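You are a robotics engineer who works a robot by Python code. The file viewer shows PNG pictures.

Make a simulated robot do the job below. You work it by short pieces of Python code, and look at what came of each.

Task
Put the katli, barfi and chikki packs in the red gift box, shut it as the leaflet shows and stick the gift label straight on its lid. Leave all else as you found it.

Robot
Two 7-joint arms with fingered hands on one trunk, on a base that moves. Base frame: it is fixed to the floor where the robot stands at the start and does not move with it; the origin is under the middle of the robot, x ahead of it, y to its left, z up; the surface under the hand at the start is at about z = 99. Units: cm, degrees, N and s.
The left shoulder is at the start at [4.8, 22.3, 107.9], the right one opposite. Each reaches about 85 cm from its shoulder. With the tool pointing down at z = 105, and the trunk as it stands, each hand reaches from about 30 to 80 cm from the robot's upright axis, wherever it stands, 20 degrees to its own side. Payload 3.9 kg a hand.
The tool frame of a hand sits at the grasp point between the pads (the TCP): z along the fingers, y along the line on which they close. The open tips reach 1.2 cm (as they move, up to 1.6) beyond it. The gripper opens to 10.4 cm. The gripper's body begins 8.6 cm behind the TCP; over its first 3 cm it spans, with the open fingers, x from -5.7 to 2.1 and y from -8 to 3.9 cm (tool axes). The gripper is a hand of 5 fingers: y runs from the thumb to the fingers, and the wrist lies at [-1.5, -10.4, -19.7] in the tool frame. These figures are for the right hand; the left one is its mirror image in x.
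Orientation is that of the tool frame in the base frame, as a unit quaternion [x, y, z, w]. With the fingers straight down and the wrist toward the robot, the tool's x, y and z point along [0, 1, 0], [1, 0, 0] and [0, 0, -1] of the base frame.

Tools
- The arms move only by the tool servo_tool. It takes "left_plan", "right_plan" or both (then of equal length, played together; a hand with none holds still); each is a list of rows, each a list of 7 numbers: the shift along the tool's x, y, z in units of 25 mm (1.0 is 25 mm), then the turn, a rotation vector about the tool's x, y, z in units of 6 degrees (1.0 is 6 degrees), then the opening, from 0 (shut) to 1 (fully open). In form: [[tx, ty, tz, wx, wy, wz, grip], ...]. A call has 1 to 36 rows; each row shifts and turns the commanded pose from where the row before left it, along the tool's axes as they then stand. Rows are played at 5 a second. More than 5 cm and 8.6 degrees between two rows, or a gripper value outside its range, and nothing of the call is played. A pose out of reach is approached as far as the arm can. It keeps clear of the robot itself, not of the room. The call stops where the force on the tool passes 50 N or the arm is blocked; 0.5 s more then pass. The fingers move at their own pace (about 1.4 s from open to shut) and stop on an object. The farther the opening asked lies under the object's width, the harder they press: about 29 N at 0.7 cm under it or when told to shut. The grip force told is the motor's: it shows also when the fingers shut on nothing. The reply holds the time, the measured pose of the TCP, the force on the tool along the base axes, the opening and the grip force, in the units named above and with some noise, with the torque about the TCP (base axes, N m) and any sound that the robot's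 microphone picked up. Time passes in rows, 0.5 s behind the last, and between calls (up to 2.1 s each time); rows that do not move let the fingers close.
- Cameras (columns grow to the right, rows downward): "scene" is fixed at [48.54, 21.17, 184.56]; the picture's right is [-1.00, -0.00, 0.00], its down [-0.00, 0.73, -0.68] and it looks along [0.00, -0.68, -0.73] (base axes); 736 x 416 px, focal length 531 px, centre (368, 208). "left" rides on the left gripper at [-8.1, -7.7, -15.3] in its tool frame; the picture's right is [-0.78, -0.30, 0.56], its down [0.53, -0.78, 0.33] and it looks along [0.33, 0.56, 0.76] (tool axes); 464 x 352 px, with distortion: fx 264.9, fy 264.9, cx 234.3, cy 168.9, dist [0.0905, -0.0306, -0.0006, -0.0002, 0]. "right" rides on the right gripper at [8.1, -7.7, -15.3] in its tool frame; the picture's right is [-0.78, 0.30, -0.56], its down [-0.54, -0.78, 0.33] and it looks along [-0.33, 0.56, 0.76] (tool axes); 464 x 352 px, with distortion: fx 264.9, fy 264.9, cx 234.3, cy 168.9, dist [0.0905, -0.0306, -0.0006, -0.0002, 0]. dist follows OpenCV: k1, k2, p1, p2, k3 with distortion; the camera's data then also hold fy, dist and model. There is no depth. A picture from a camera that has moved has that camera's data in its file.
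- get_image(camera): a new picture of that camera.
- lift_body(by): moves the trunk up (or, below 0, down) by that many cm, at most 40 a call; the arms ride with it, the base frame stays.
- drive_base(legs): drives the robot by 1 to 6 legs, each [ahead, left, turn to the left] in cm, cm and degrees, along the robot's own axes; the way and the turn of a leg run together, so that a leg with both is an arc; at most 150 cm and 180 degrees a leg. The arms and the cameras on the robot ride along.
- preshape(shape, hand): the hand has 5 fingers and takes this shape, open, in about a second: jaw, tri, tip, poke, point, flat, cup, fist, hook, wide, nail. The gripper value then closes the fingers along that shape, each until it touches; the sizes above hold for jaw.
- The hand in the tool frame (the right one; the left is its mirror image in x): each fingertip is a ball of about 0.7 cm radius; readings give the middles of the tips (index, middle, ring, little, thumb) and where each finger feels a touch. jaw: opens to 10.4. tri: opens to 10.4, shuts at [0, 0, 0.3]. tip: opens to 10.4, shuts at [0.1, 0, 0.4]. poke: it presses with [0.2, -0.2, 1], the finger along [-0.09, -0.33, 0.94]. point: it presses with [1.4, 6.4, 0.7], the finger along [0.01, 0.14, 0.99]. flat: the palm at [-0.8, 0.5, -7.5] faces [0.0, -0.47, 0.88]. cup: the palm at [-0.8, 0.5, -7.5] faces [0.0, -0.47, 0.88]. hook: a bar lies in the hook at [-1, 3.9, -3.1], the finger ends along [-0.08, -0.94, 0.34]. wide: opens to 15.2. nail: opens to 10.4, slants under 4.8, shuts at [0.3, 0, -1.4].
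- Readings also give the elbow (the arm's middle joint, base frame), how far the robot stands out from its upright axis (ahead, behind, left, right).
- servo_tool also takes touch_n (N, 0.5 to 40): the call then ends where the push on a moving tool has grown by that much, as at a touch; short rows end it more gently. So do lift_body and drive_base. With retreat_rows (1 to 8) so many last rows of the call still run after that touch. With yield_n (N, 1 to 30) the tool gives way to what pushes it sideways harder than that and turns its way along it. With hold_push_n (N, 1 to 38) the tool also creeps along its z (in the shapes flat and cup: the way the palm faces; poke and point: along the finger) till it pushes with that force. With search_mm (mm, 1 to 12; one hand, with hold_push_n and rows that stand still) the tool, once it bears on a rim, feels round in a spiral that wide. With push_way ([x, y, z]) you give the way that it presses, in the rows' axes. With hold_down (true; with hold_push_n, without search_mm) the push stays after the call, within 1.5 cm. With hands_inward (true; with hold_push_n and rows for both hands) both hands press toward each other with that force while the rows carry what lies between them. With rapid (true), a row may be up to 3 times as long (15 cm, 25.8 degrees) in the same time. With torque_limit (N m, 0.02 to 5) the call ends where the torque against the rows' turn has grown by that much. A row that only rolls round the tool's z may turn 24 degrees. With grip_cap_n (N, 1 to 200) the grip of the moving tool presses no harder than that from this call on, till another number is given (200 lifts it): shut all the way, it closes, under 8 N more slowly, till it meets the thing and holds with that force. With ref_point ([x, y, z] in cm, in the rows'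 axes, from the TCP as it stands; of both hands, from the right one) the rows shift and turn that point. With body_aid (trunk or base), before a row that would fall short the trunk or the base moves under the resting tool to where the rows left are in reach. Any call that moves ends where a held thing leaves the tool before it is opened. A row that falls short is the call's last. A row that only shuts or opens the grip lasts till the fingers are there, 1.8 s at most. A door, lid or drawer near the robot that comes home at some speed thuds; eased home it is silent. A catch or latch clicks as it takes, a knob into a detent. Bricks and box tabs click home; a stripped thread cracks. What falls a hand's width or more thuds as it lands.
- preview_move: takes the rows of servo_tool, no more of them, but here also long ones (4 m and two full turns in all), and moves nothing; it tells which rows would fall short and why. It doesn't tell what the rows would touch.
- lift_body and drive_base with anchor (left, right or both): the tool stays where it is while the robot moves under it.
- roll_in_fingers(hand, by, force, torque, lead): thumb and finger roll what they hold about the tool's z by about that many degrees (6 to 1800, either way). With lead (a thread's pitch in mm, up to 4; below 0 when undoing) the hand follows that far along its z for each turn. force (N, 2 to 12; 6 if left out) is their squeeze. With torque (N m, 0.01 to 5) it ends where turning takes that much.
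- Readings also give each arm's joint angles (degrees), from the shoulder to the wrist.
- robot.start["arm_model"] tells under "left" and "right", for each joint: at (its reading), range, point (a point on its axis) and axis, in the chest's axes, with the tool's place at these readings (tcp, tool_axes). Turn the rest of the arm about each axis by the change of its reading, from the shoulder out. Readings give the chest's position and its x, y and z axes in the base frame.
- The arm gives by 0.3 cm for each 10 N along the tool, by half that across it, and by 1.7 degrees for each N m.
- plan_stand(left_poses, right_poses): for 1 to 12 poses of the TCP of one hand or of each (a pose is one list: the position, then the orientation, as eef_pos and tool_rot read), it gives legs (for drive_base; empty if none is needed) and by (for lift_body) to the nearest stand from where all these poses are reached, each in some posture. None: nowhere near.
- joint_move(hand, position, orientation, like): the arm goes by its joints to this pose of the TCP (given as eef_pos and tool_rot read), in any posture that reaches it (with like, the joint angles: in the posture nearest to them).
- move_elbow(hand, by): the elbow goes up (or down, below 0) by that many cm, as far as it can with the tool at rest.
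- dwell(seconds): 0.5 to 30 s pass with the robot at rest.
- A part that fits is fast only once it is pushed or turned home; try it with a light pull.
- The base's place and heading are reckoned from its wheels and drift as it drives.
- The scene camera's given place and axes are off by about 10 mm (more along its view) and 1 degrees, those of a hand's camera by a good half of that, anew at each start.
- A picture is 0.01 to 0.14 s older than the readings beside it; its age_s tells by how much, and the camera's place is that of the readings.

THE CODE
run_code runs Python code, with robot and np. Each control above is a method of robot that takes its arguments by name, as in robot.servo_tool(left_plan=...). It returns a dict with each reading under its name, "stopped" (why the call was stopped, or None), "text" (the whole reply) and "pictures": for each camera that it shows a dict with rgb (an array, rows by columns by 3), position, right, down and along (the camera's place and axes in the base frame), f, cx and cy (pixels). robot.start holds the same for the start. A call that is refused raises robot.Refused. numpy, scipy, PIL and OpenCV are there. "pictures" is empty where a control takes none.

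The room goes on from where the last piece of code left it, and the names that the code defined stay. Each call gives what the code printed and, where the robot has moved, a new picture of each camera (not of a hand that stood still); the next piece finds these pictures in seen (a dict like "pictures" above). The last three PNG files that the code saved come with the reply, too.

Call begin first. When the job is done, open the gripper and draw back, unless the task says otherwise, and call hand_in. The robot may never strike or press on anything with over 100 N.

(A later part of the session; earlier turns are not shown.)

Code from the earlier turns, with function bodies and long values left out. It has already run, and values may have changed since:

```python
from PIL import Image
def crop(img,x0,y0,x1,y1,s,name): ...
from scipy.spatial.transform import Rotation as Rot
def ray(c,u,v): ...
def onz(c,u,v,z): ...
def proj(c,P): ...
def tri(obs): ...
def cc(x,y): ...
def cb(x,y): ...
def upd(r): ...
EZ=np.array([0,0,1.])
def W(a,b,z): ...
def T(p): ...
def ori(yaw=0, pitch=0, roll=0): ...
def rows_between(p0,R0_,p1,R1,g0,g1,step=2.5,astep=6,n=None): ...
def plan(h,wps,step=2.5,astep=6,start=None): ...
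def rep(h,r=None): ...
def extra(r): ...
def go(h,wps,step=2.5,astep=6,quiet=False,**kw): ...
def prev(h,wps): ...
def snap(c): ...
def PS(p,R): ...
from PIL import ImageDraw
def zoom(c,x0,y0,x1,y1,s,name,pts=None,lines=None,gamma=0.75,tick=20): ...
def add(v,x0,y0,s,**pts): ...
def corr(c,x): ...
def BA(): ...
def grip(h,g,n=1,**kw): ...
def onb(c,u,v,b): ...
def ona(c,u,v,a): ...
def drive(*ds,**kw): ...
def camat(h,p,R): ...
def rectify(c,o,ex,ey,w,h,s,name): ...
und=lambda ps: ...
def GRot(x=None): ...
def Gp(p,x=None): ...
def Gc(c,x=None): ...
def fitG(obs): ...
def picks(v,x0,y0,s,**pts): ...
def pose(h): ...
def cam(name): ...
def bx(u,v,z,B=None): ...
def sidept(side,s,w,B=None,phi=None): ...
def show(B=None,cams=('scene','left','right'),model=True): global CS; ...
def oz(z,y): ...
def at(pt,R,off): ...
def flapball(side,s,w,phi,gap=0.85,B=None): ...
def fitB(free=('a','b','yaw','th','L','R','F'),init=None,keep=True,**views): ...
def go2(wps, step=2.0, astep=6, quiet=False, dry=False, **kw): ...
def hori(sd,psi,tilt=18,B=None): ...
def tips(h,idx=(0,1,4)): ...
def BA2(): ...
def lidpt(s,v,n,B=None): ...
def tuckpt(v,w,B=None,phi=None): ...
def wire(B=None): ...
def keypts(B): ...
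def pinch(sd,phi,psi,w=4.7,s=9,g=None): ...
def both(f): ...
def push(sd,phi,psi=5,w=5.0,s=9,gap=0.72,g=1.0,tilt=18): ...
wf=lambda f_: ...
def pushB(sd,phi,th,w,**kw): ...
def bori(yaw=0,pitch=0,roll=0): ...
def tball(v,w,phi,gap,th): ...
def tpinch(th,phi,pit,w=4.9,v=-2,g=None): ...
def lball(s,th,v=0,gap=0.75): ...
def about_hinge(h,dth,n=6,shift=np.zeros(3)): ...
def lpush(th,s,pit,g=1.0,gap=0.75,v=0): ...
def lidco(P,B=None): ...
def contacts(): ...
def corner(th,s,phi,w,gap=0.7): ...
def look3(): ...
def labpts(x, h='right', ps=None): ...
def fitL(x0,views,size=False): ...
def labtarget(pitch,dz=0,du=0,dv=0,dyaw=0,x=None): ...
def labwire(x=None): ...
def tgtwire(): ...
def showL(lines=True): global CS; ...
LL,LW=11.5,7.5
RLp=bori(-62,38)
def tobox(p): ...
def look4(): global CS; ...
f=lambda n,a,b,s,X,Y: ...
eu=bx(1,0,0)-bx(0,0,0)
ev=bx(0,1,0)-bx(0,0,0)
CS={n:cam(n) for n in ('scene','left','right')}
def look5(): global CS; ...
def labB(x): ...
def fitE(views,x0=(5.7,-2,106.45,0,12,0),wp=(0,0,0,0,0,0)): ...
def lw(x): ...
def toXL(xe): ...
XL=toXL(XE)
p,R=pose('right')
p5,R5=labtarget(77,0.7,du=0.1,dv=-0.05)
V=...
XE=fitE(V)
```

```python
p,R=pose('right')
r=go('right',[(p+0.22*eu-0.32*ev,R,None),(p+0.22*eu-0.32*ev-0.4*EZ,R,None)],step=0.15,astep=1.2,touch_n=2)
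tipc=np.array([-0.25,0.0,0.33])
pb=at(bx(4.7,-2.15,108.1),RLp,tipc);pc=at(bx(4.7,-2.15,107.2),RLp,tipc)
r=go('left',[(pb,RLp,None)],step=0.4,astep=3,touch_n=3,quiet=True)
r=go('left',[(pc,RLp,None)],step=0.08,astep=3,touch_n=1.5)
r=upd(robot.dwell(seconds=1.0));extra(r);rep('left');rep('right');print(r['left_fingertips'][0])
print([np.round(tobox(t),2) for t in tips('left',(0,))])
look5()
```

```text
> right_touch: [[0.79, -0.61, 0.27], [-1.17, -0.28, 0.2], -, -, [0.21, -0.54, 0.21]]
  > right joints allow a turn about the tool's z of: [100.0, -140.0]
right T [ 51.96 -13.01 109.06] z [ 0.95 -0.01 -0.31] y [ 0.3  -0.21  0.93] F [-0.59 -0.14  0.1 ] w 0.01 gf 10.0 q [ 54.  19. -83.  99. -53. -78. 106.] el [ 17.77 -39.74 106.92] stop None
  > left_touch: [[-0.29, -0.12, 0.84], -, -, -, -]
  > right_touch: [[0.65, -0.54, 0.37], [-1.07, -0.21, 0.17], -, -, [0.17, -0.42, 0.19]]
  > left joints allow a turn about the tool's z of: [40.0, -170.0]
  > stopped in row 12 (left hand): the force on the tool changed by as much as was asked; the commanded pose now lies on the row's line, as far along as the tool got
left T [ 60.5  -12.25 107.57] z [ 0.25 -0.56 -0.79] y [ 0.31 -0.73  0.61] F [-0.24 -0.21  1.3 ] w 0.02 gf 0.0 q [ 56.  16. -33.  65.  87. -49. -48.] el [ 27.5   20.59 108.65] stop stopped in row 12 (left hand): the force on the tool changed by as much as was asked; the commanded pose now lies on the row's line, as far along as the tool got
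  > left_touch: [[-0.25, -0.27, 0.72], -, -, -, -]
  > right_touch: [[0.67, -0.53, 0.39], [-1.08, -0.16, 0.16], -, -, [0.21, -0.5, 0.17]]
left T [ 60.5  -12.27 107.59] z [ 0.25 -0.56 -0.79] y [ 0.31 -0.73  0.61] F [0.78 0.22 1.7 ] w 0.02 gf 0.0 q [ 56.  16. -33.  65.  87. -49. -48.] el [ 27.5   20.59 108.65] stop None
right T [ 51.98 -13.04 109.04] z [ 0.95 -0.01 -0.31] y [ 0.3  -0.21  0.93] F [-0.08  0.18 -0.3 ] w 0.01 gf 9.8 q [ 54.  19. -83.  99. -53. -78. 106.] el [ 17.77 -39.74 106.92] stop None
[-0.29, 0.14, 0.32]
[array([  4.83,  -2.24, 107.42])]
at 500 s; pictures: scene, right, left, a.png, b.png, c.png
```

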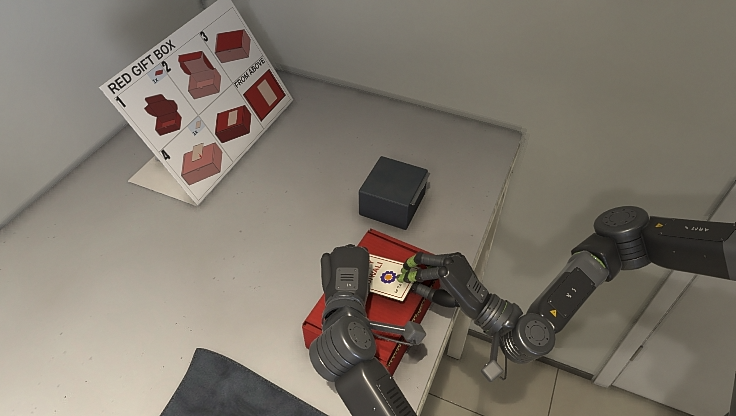

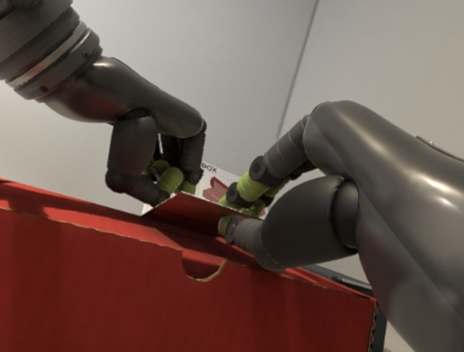

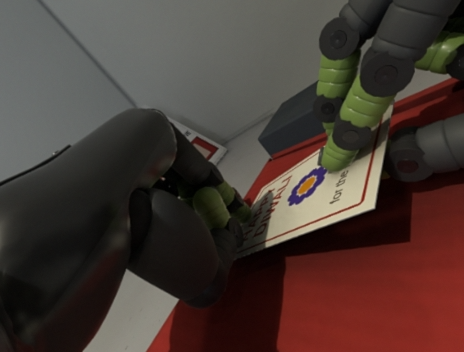

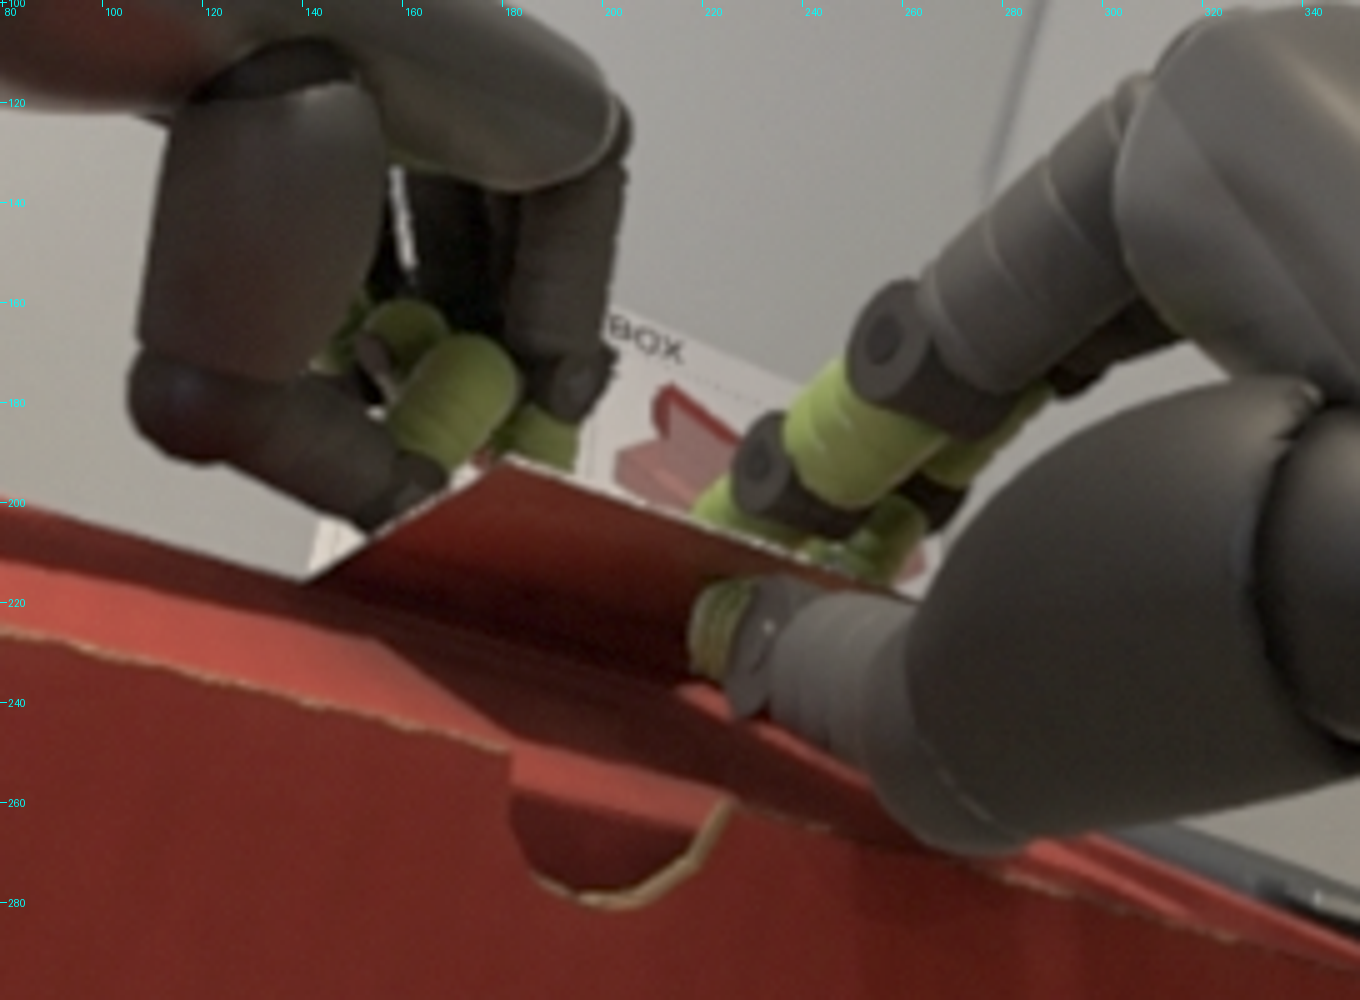

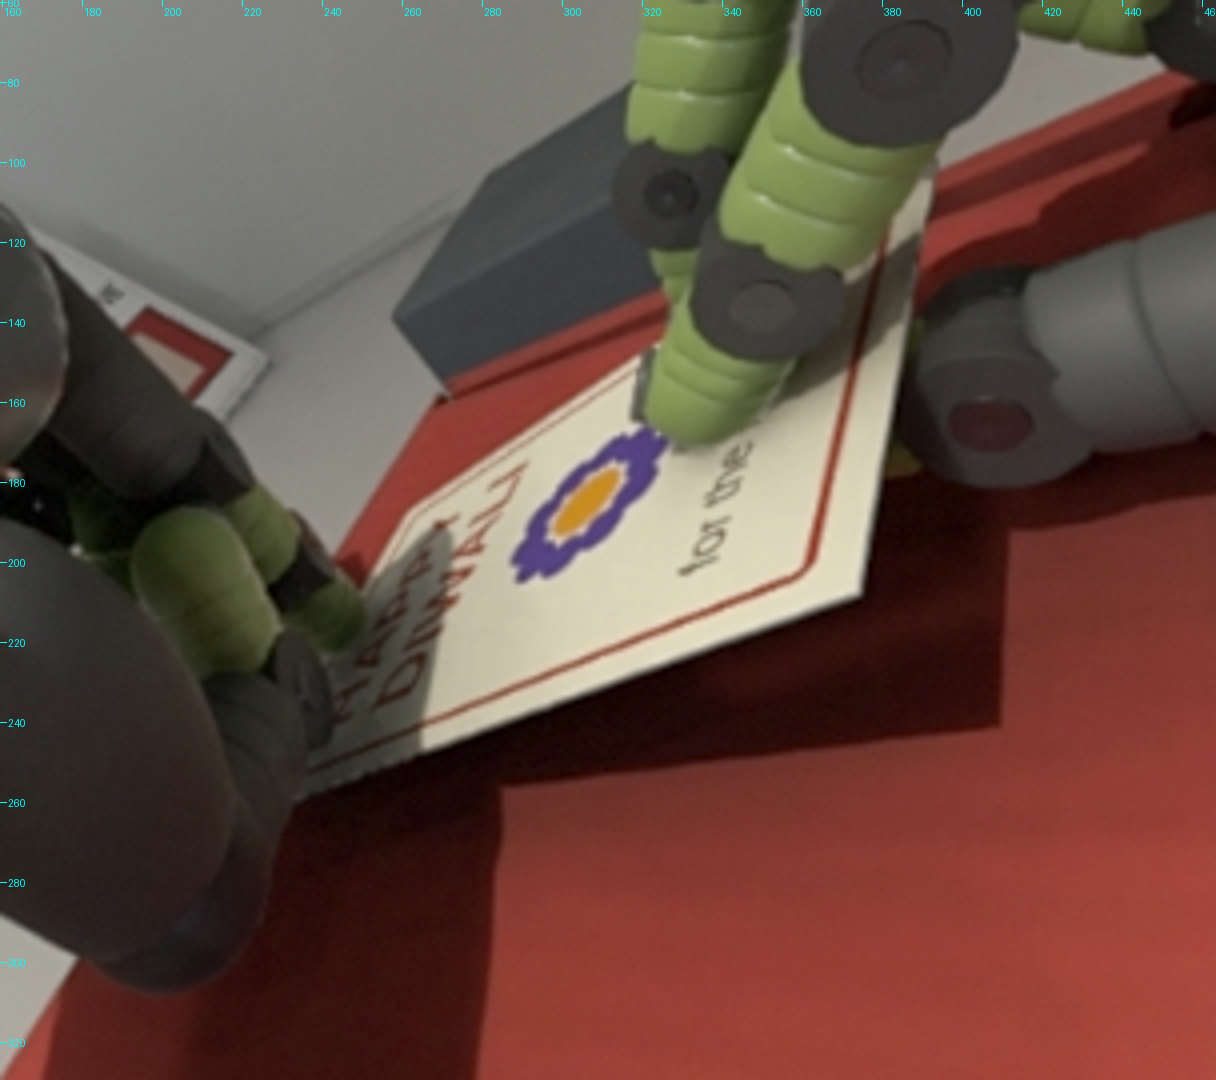

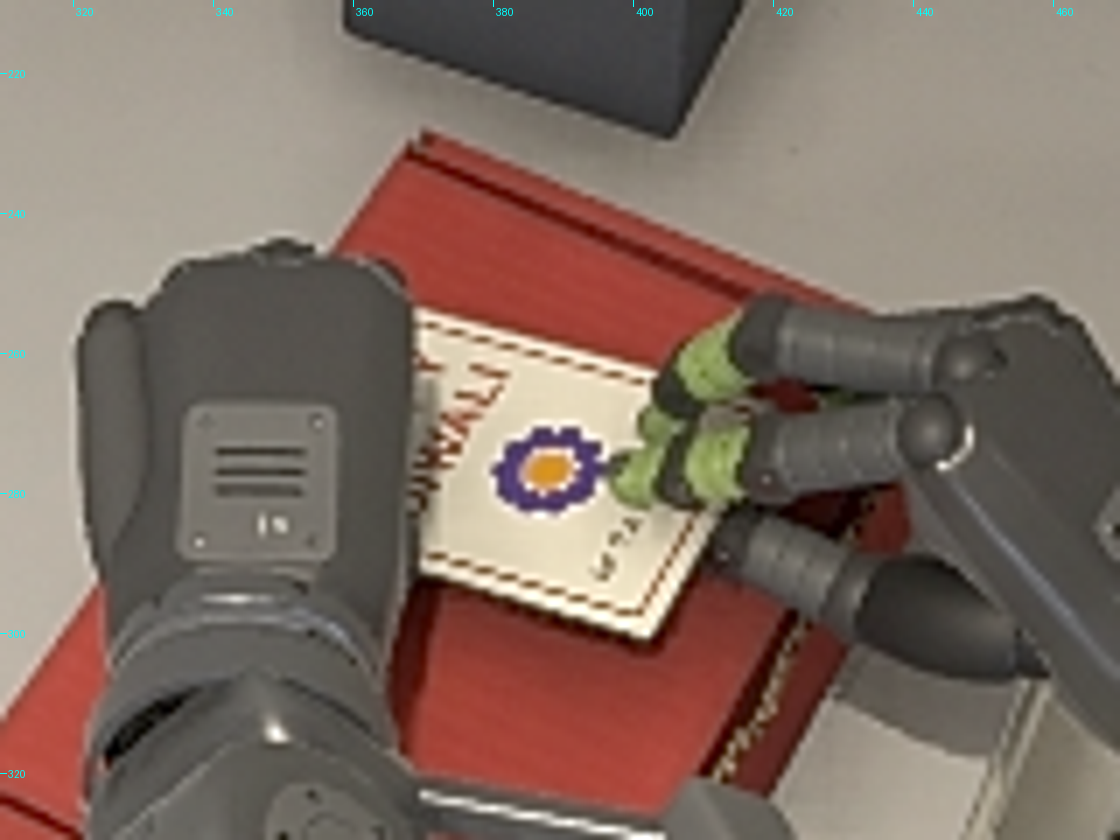

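```python
V=[('right',(80,100,5),[('NL',508,458),('L',310,578),('N',915,600)]),
   ('left',(160,60,4),[('NL',862,597),('L',305,796),('L',425,754),('N',936,190),('R',640,357),('FR',410,507)]),
   ('scene',(310,210,7),[('NL',651,639),('L',422,576),('R',420,310),('R',655,371)])]
XE=fitE(V)
p,R=pose('right')
r=go('right',[(p+0.2*EZ,R,0.06)],step=1,astep=3,quiet=True)
r=grip('right',0.06,2)
rep('left')
print([np.round(tobox(t),2) for t in tips('right')],[np.round(tobox(t),2) for t in tips('left',(0,))])
look5()
```

```text
u,v,z,yaw,pitch,roll [  6.18  -2.49 106.57  -0.23  12.46  -0.82] res [ 1.6 -0.3 -0.1  1.7  0.2  1.7  0.1  0.2 -0.3 -0.6 -0.3  1.4 -0.9 -1.5  2.3  1.3  0.8]
   FL [  6.18   1.26 106.52]
   FR [  6.17  -6.24 106.63]
   NL [ -5.05   1.31 109.  ]
   NR [ -5.06  -6.19 109.11]
   C [  0.56  -2.46 107.81]
  > left_touch: [[-0.27, -0.29, 0.69], -, -, -, -]
  > right joints allow a turn about the tool's z of: [100.0, -140.0]
right T [ 52.12 -13.09 109.26] z [ 0.95 -0.01 -0.31] y [ 0.3  -0.22  0.93] F [ 0.44 -0.79 -0.2 ] w 0.22 gf 0.0 q [ 54.  19. -82.  99. -53. -78. 106.] el [ 18.31 -39.41 106.31] stop None
  tips [[0.65, -0.04, 0.29], [-1.01, 0.5, 0.07], [-2.44, -0.49, -6.52], [-3.77, -0.51, -7.12], [-0.05, -1.37, 0.21]]
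left T [ 60.5  -12.28 107.59] z [ 0.25 -0.56 -0.79] y [ 0.31 -0.73  0.61] F [0.25 0.43 1.1 ] w 0.02 gf 0.0 q [ 56.  16. -33.  65.  87. -49. -48.] el [ 27.5   20.59 108.65] stop None
[array([ -3.08,  -2.62, 109.26]), array([ -3.12,  -4.36, 109.5 ]), array([ -3.58,  -3.05, 107.91])] [array([  4.84,  -2.25, 107.42])]
at 502 s; pictures: scene, a.png, b.png, c.png
```

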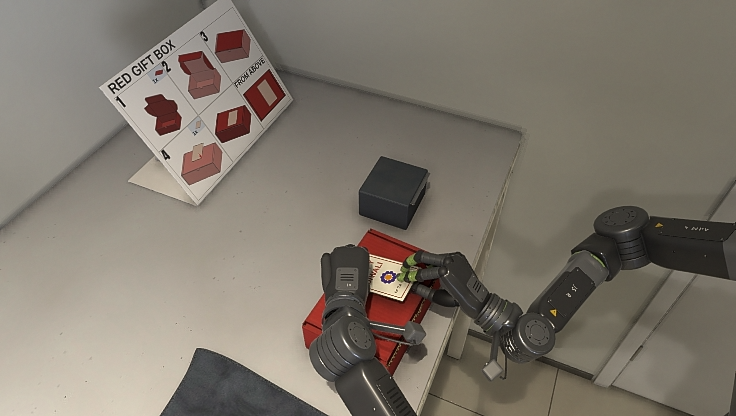

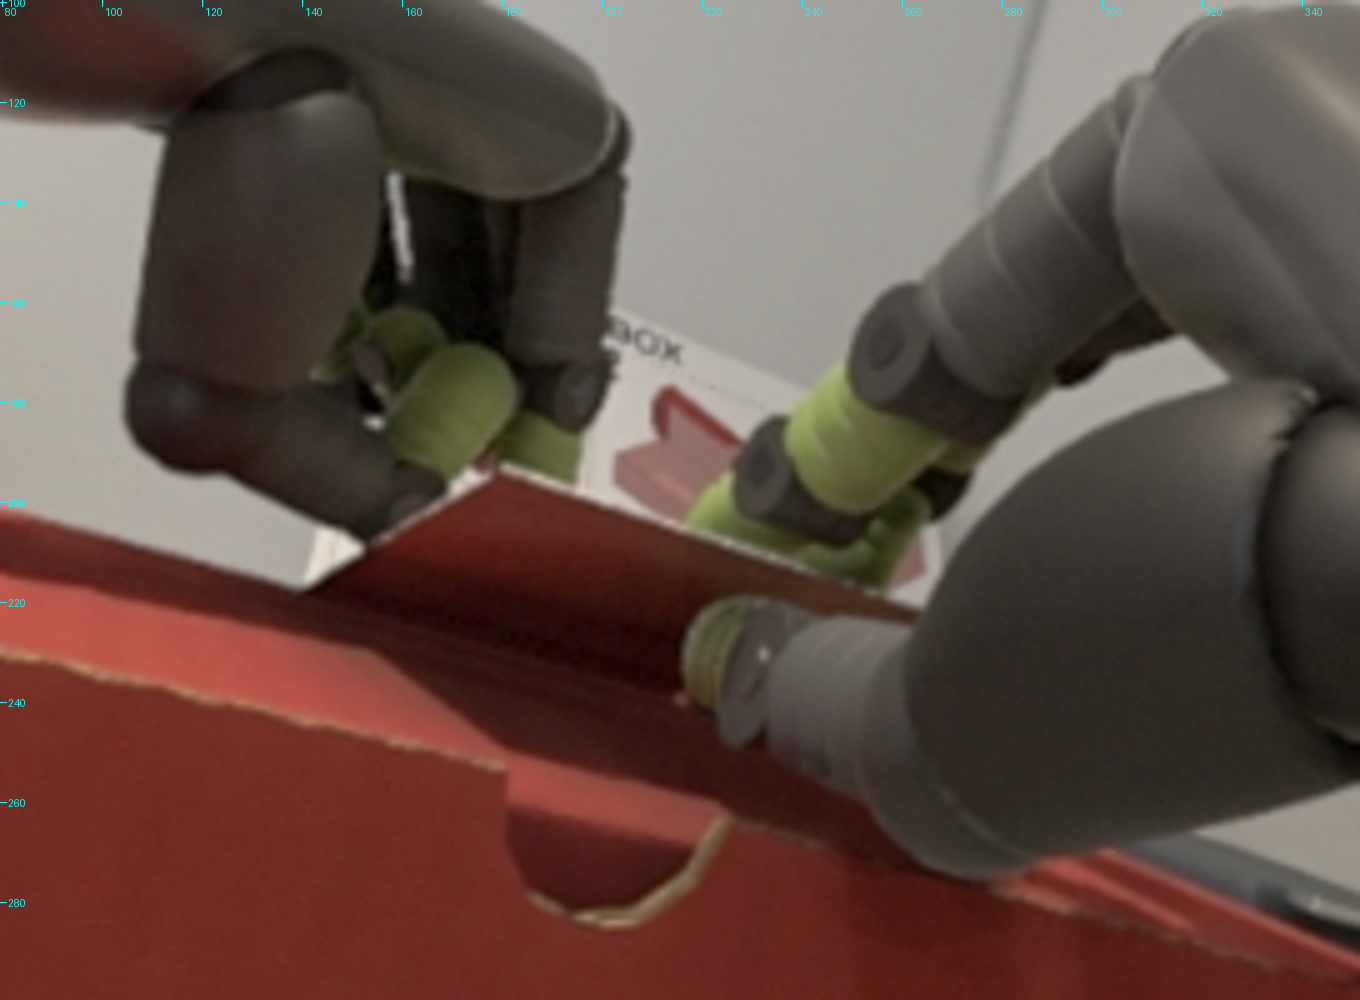

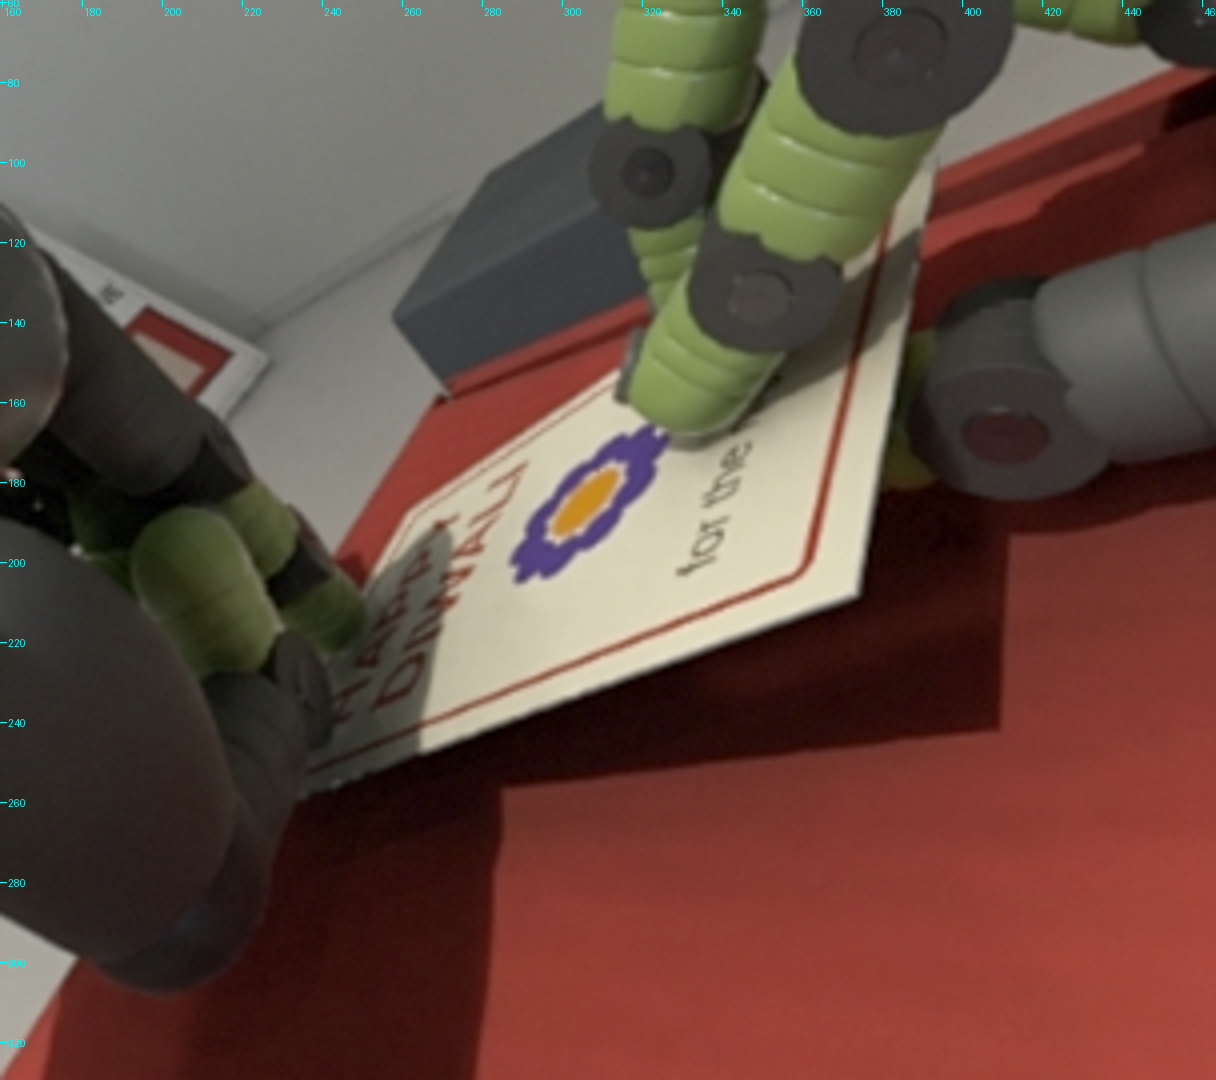

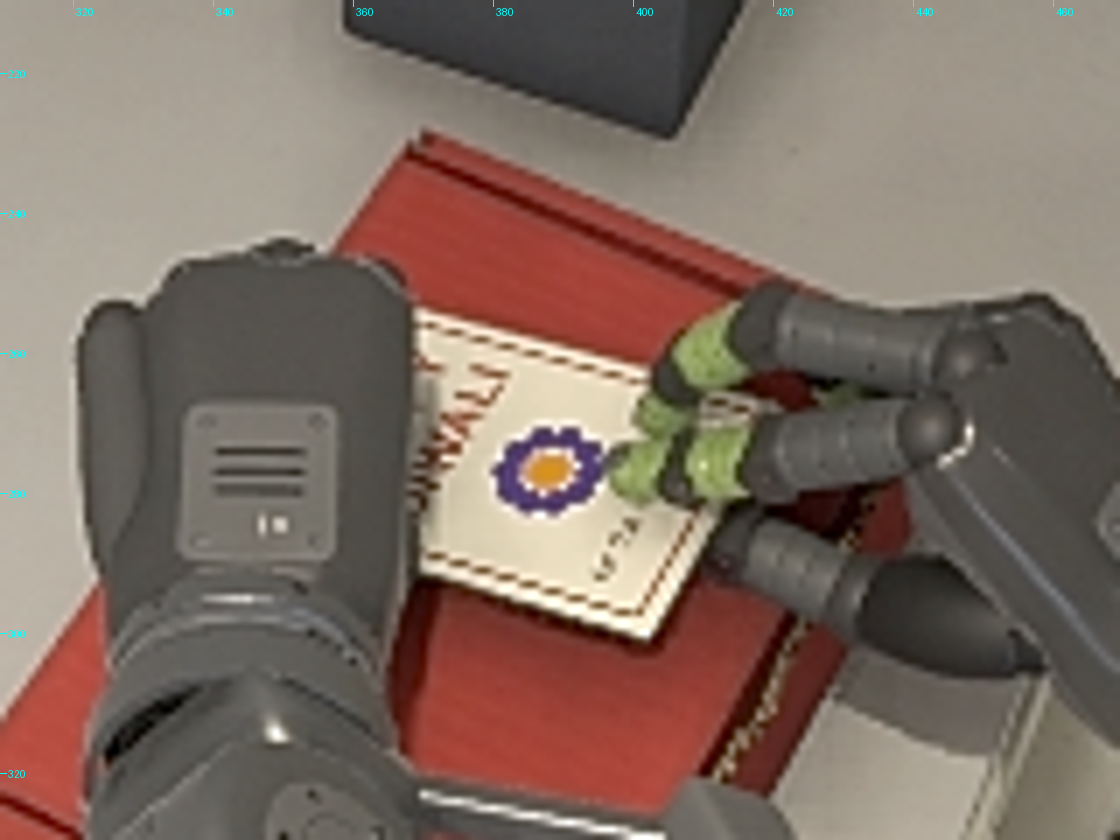

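```python
Vs=[('scene',(310,210,7),[('NL',651,640),('L',422,576),('R',420,310),('R',645,369),('N',712,520)])]
XE=fitE(Vs,x0=(5.8,-2.2,106.5,0,12.5,0),wp=(0,0,50,0,5,5))
Vl=[('left',(160,60,4),[('NL',859,597),('L',305,797),('L',425,755),('N',934,190),('R',618,371),('FR',410,507)])]
XE=fitE(Vl,x0=(5.8,-2.2,106.5,0,12.5,0),wp=(0,0,50,0,0.5,1))
Vr=[('right',(80,100,5),[('NL',503,470),('L',310,588),('N',915,610)])]
XE=fitE(Vr+Vs,x0=(5.8,-2.2,106.5,0,12.5,0),wp=(0,0,50,0,0.5,1))
for X,Y in ((433,402),(335,552),(180,840),(30,1050)):
    print('back edge left',np.round(tobox(onz(CS['left'],160+X/4-.5,60+Y/4-.5,106.4)),2))
for X,Y in ((445,383),(645,297),(940,175),(1170,72)):
    print('right rim left',np.round(tobox(onz(CS['left'],160+X/4-.5,60+Y/4-.5,106.4)),2))
for X,Y in ((425,130),(600,205),(770,278)):
    print('right rim scene',np.round(tobox(onz(CS['scene'],310+X/7-.5,210+Y/7-.5,106.4)),2))
for X,Y in ((405,148),(338,245),(100,585),(5,715)):
    print('back scene',np.round(tobox(onz(CS['scene'],310+X/7-.5,210+Y/7-.5,106.4)),2))
zoom(CS['scene'],290,210,470,400,6,'c.png',lines=tgtwire()+lw(XE)+[[bx(su*7.7,sv*11.95,106.4) for su,sv in ((1,1),(1,-1),(-1,-1),(-1,1),(1,1))]])
```

```text
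u,v,z,yaw,pitch,roll [  6.04  -2.12 106.5    0.93  12.5   -0.02] res [-0.2 -0.4  0.8 -0.6 -0.5 -0.3]
   FL [  5.98   1.63 106.5 ]
   FR [  6.1   -5.87 106.5 ]
   NL [ -5.24   1.45 108.99]
   NR [ -5.12  -6.05 108.99]
   C [  0.43  -2.21 107.74]
u,v,z,yaw,pitch,roll [  6.16  -2.58 106.5   -0.39  13.03  -1.24] res [ 0.1  0.2  0.2  0.7  0.2 -0.1  0.4  1. ]
   FL [  6.17   1.17 106.42]
   FR [  6.15  -6.33 106.58]
   NL [ -5.04   1.25 109.02]
   NR [ -5.05  -6.25 109.17]
   C [  0.56  -2.54 107.8 ]
u,v,z,yaw,pitch,roll [  5.96  -2.22 106.5   -0.19  13.05  -0.41] res [ 0.1  0.1  0.2  0.  -0.5 -0.2  0.9 -0.3 -0.5 -0.5]
   FL [  5.96   1.53 106.47]
   FR [  5.95  -5.97 106.53]
   NL [ -5.24   1.57 109.07]
   NR [ -5.25  -5.93 109.12]
   C [  0.36  -2.2  107.8 ]
back edge left [  8.45 -11.58 106.4 ]
back edge left [  8.49  -5.95 106.4 ]
back edge left [  7.53   1.47 106.4 ]
back edge left [  8.09   5.04 106.4 ]
right rim left [  8.47 -12.43 106.4 ]
right rim left [  2.53 -12.45 106.4 ]
right rim left [ -3.34 -12.27 106.4 ]
right rim left [ -6.49 -12.46 106.4 ]
right rim scene [  7.78 -11.81 106.4 ]
right rim scene [  2.43 -11.71 106.4 ]
right rim scene [ -2.59 -11.61 106.4 ]
back scene [  7.96 -10.98 106.4 ]
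back scene [  7.91  -7.18 106.4 ]
back scene [  7.85   4.93 106.4 ]
back scene [  7.91   9.14 106.4 ]
at 502 s; pictures: c.png
```

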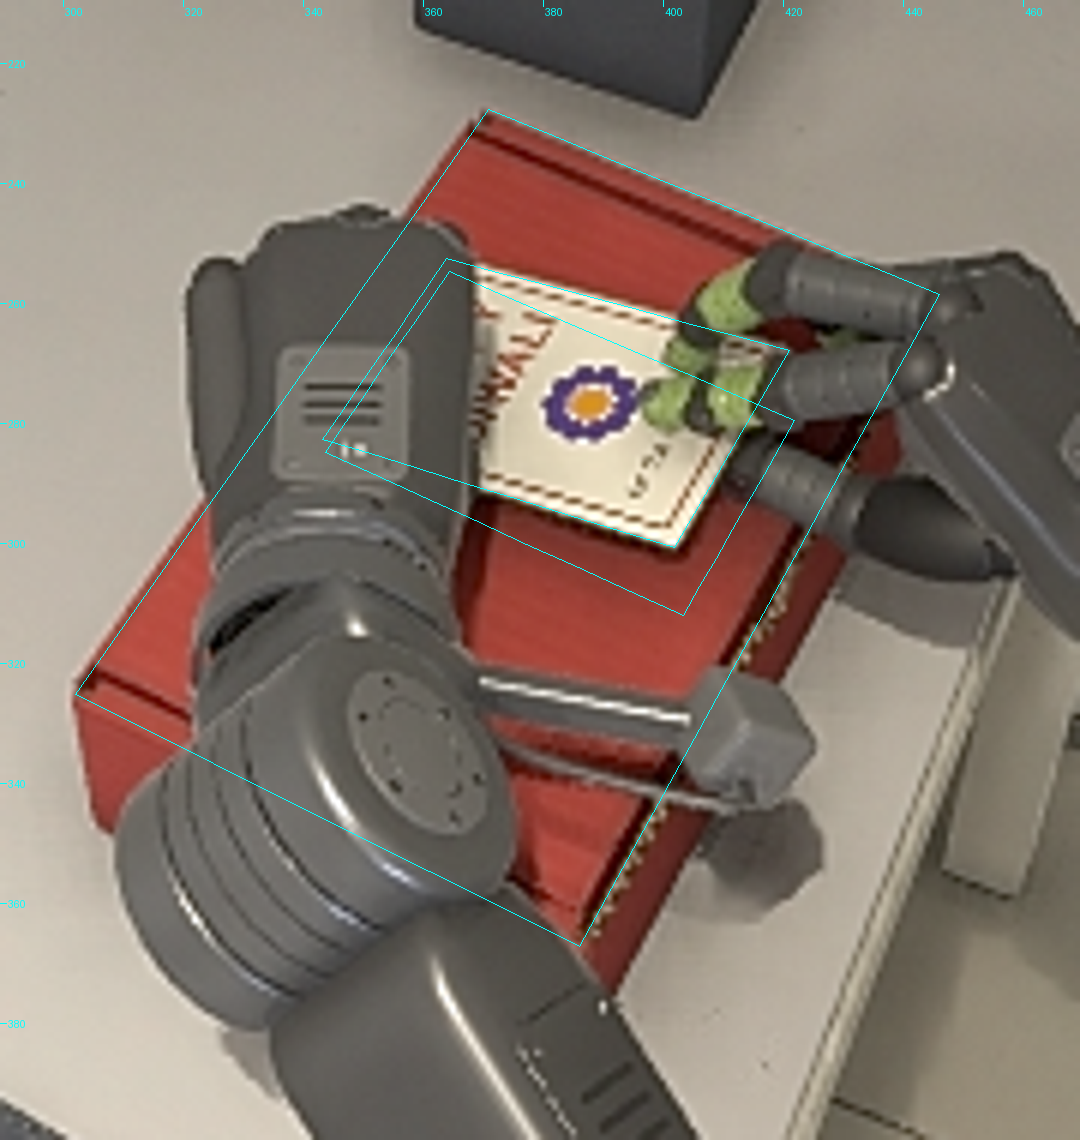

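```python
p,R=pose('right')
r=go('right',[(p-1.5*eu,R,None),(p-3.2*eu+0.1*EZ,R,None)],step=0.2,astep=3,touch_n=2.5)
rep('left')
print([np.round(tobox(t),2) for t in tips('right')],[np.round(tobox(t),2) for t in tips('left',(0,))])
look5()
```

```text
> right joints allow a turn about the tool's z of: [100.0, -150.0]
right T [ 48.9  -12.91 109.23] z [ 0.95 -0.01 -0.31] y [ 0.3  -0.22  0.93] F [-0.07  0.95 -0.3 ] w 0.5 gf 0.1 q [ 51.  21. -83. 105. -55. -82. 103.] el [ 16.98 -40.62 105.26] stop None
left T [ 60.5  -12.27 107.56] z [ 0.25 -0.56 -0.79] y [ 0.31 -0.73  0.61] F [-0.38  0.38  0.4 ] w 0.02 gf 0.0 q [ 56.  16. -33.  65.  87. -49. -48.] el [ 27.26  20.83 108.49] stop None
[array([ -5.82,  -2.74, 110.14]), array([ -5.96,  -4.38, 109.72]), array([ -6.54,  -3.13, 108.06])] [array([  4.87,  -2.07, 107.37])]
at 506 s; pictures: scene, right, a.png, b.png, c.png
```

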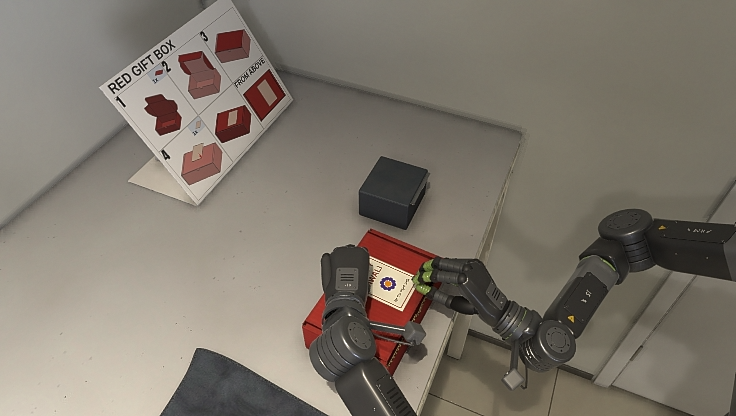

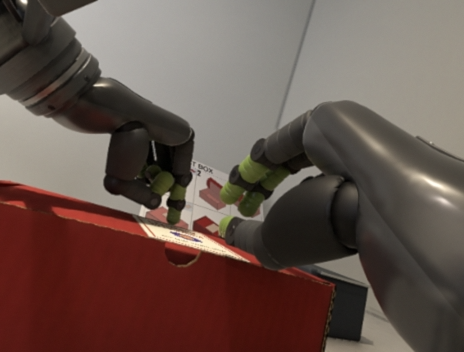

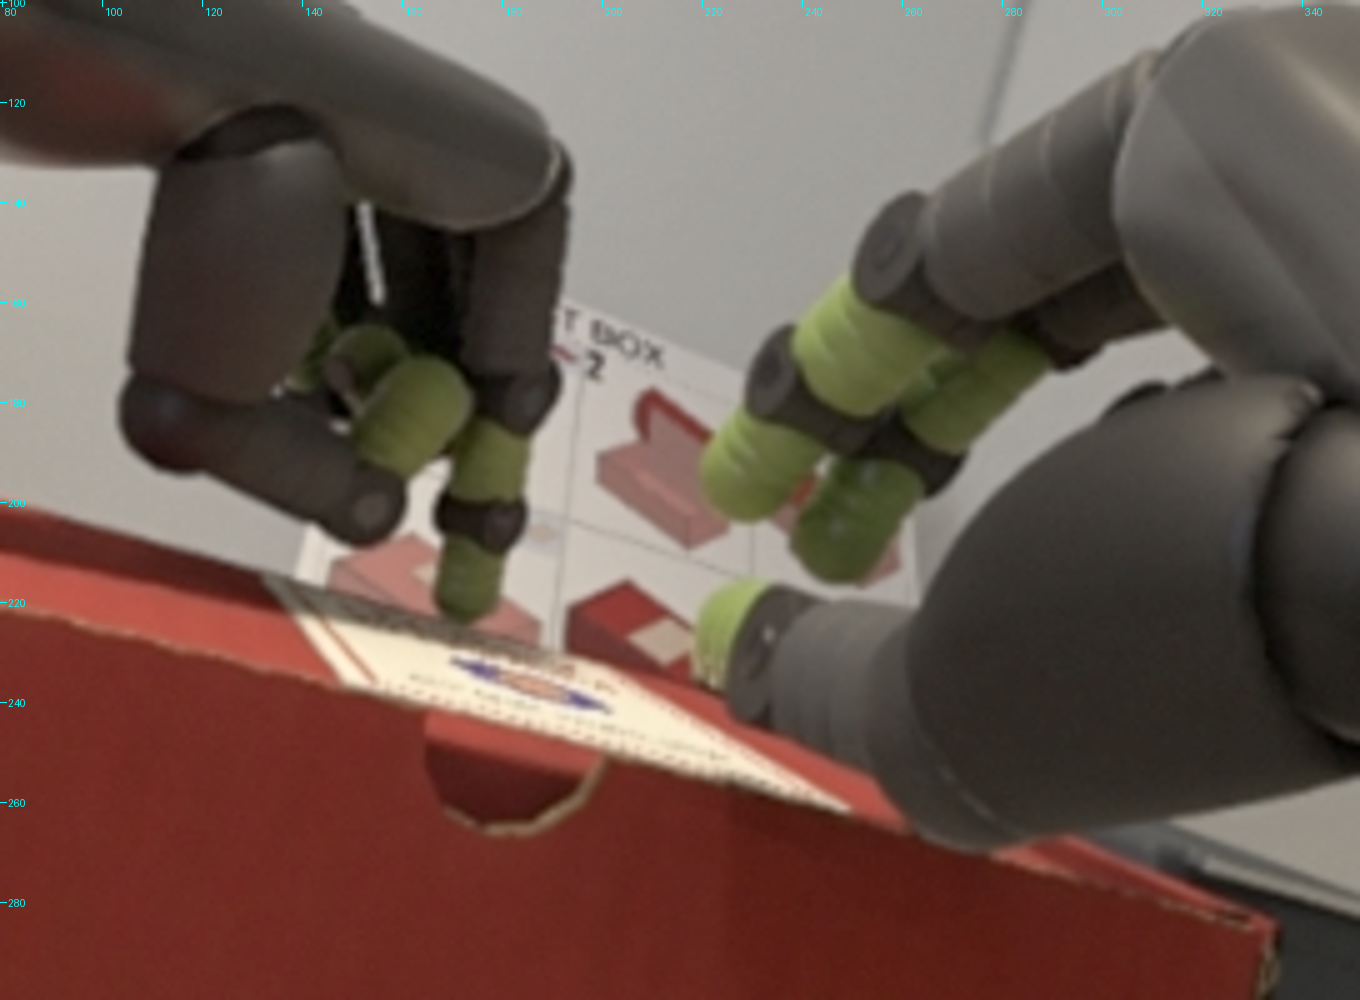

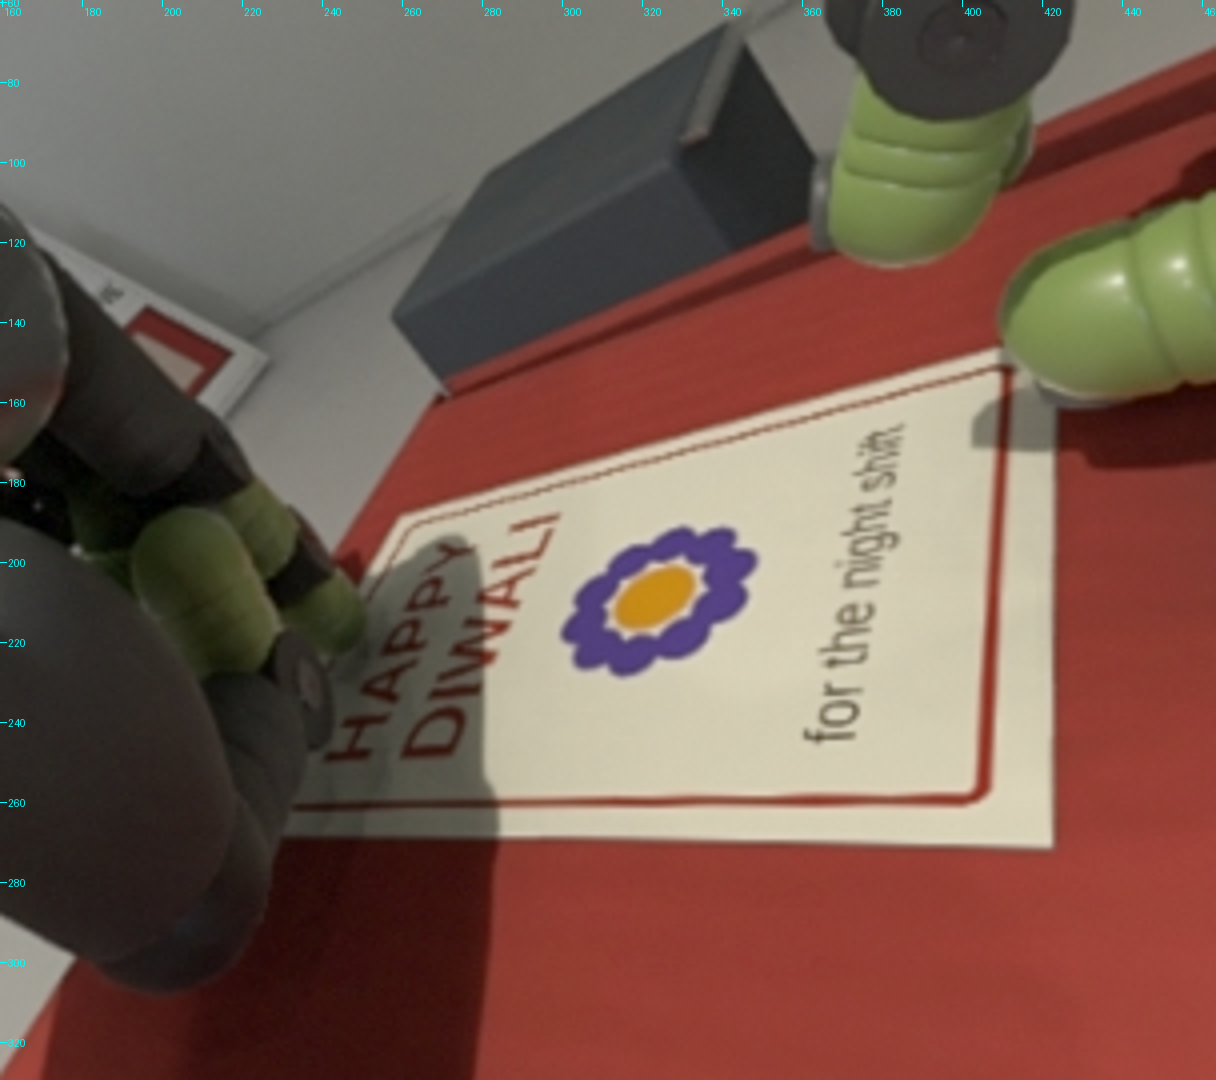

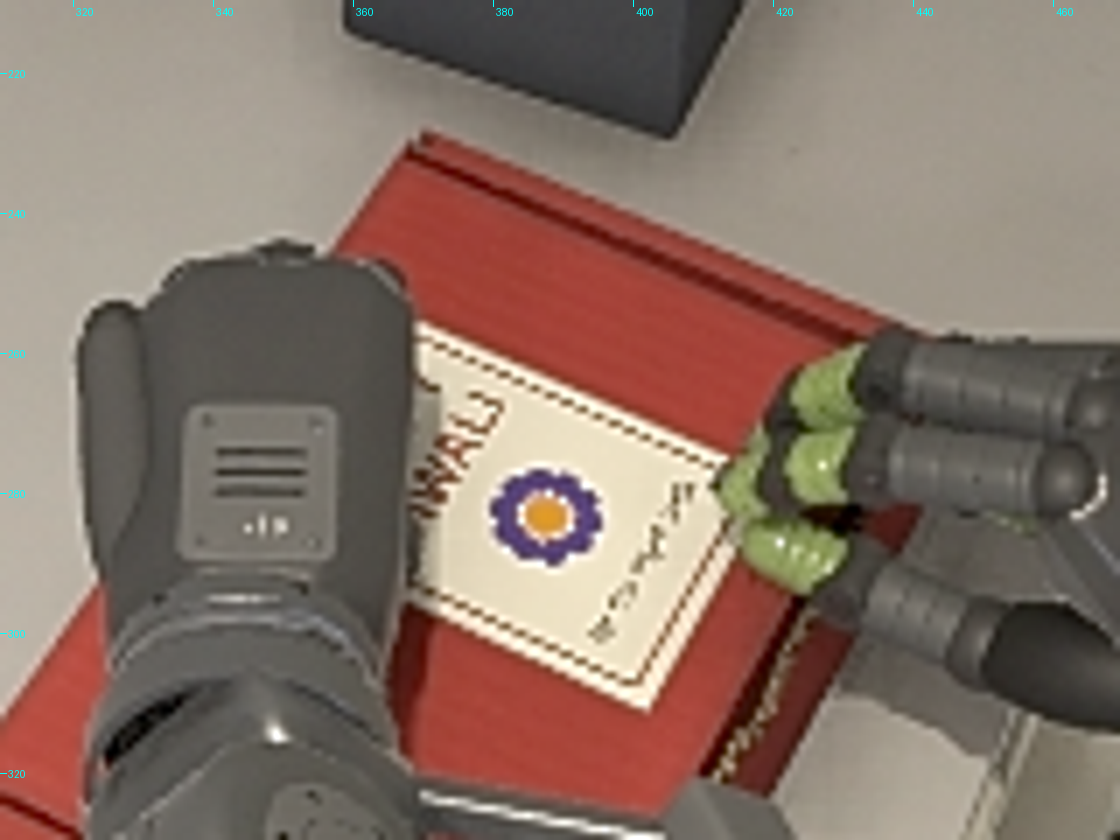

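```python
p,R=pose('right')
r=go('right',[(p-3*eu+3*EZ,R,None),(p-7*eu+7*EZ-8*ev,bori(0,62),None)],step=1.2,astep=4,quiet=True)
p,R=pose('left')
r=go('left',[(p+2*EZ,R,None),(at(bx(8,9,116),RLp,tipc),RLp,None)],step=1.2,astep=4)
CS={n:cam(n) for n in ('scene','left','right')}
def rect(n,fn,z=106.42):
    im=rectify(CS[n],bx(11,15,z),-ev,-eu,30,22,36,None)
    im=Image.fromarray(im);d=ImageDraw.Draw(im)
    P=lambda u,v:((15-v)*36,(11-u)*36)
    d.line([P(su*LL/2,-2+sv*LW/2) for su,sv in ((1,1),(1,-1),(-1,-1),(-1,1),(1,1))],fill=(0,255,255))
    d.line([P(su*7.7,sv*11.95) for su,sv in ((1,1),(1,-1),(-1,-1),(-1,1),(1,1))],fill=(0,255,255))
    im.save(fn)
rect('scene','a.png');rect('left','b.png');rect('right','c.png')
```

```text
> left joints allow a turn about the tool's z of: [20.0, -160.0]
left T [ 64.39  -1.3  116.28] z [ 0.25 -0.57 -0.78] y [ 0.31 -0.72  0.62] F [-0.14  0.59 -0.2 ] w 0.02 gf 0.1 q [ 66.  22. -26.  55.  94. -63. -53.] el [ 29.61  24.69 114.57] stop None
at 512 s; pictures: scene, right, left, a.png, b.png, c.png
```

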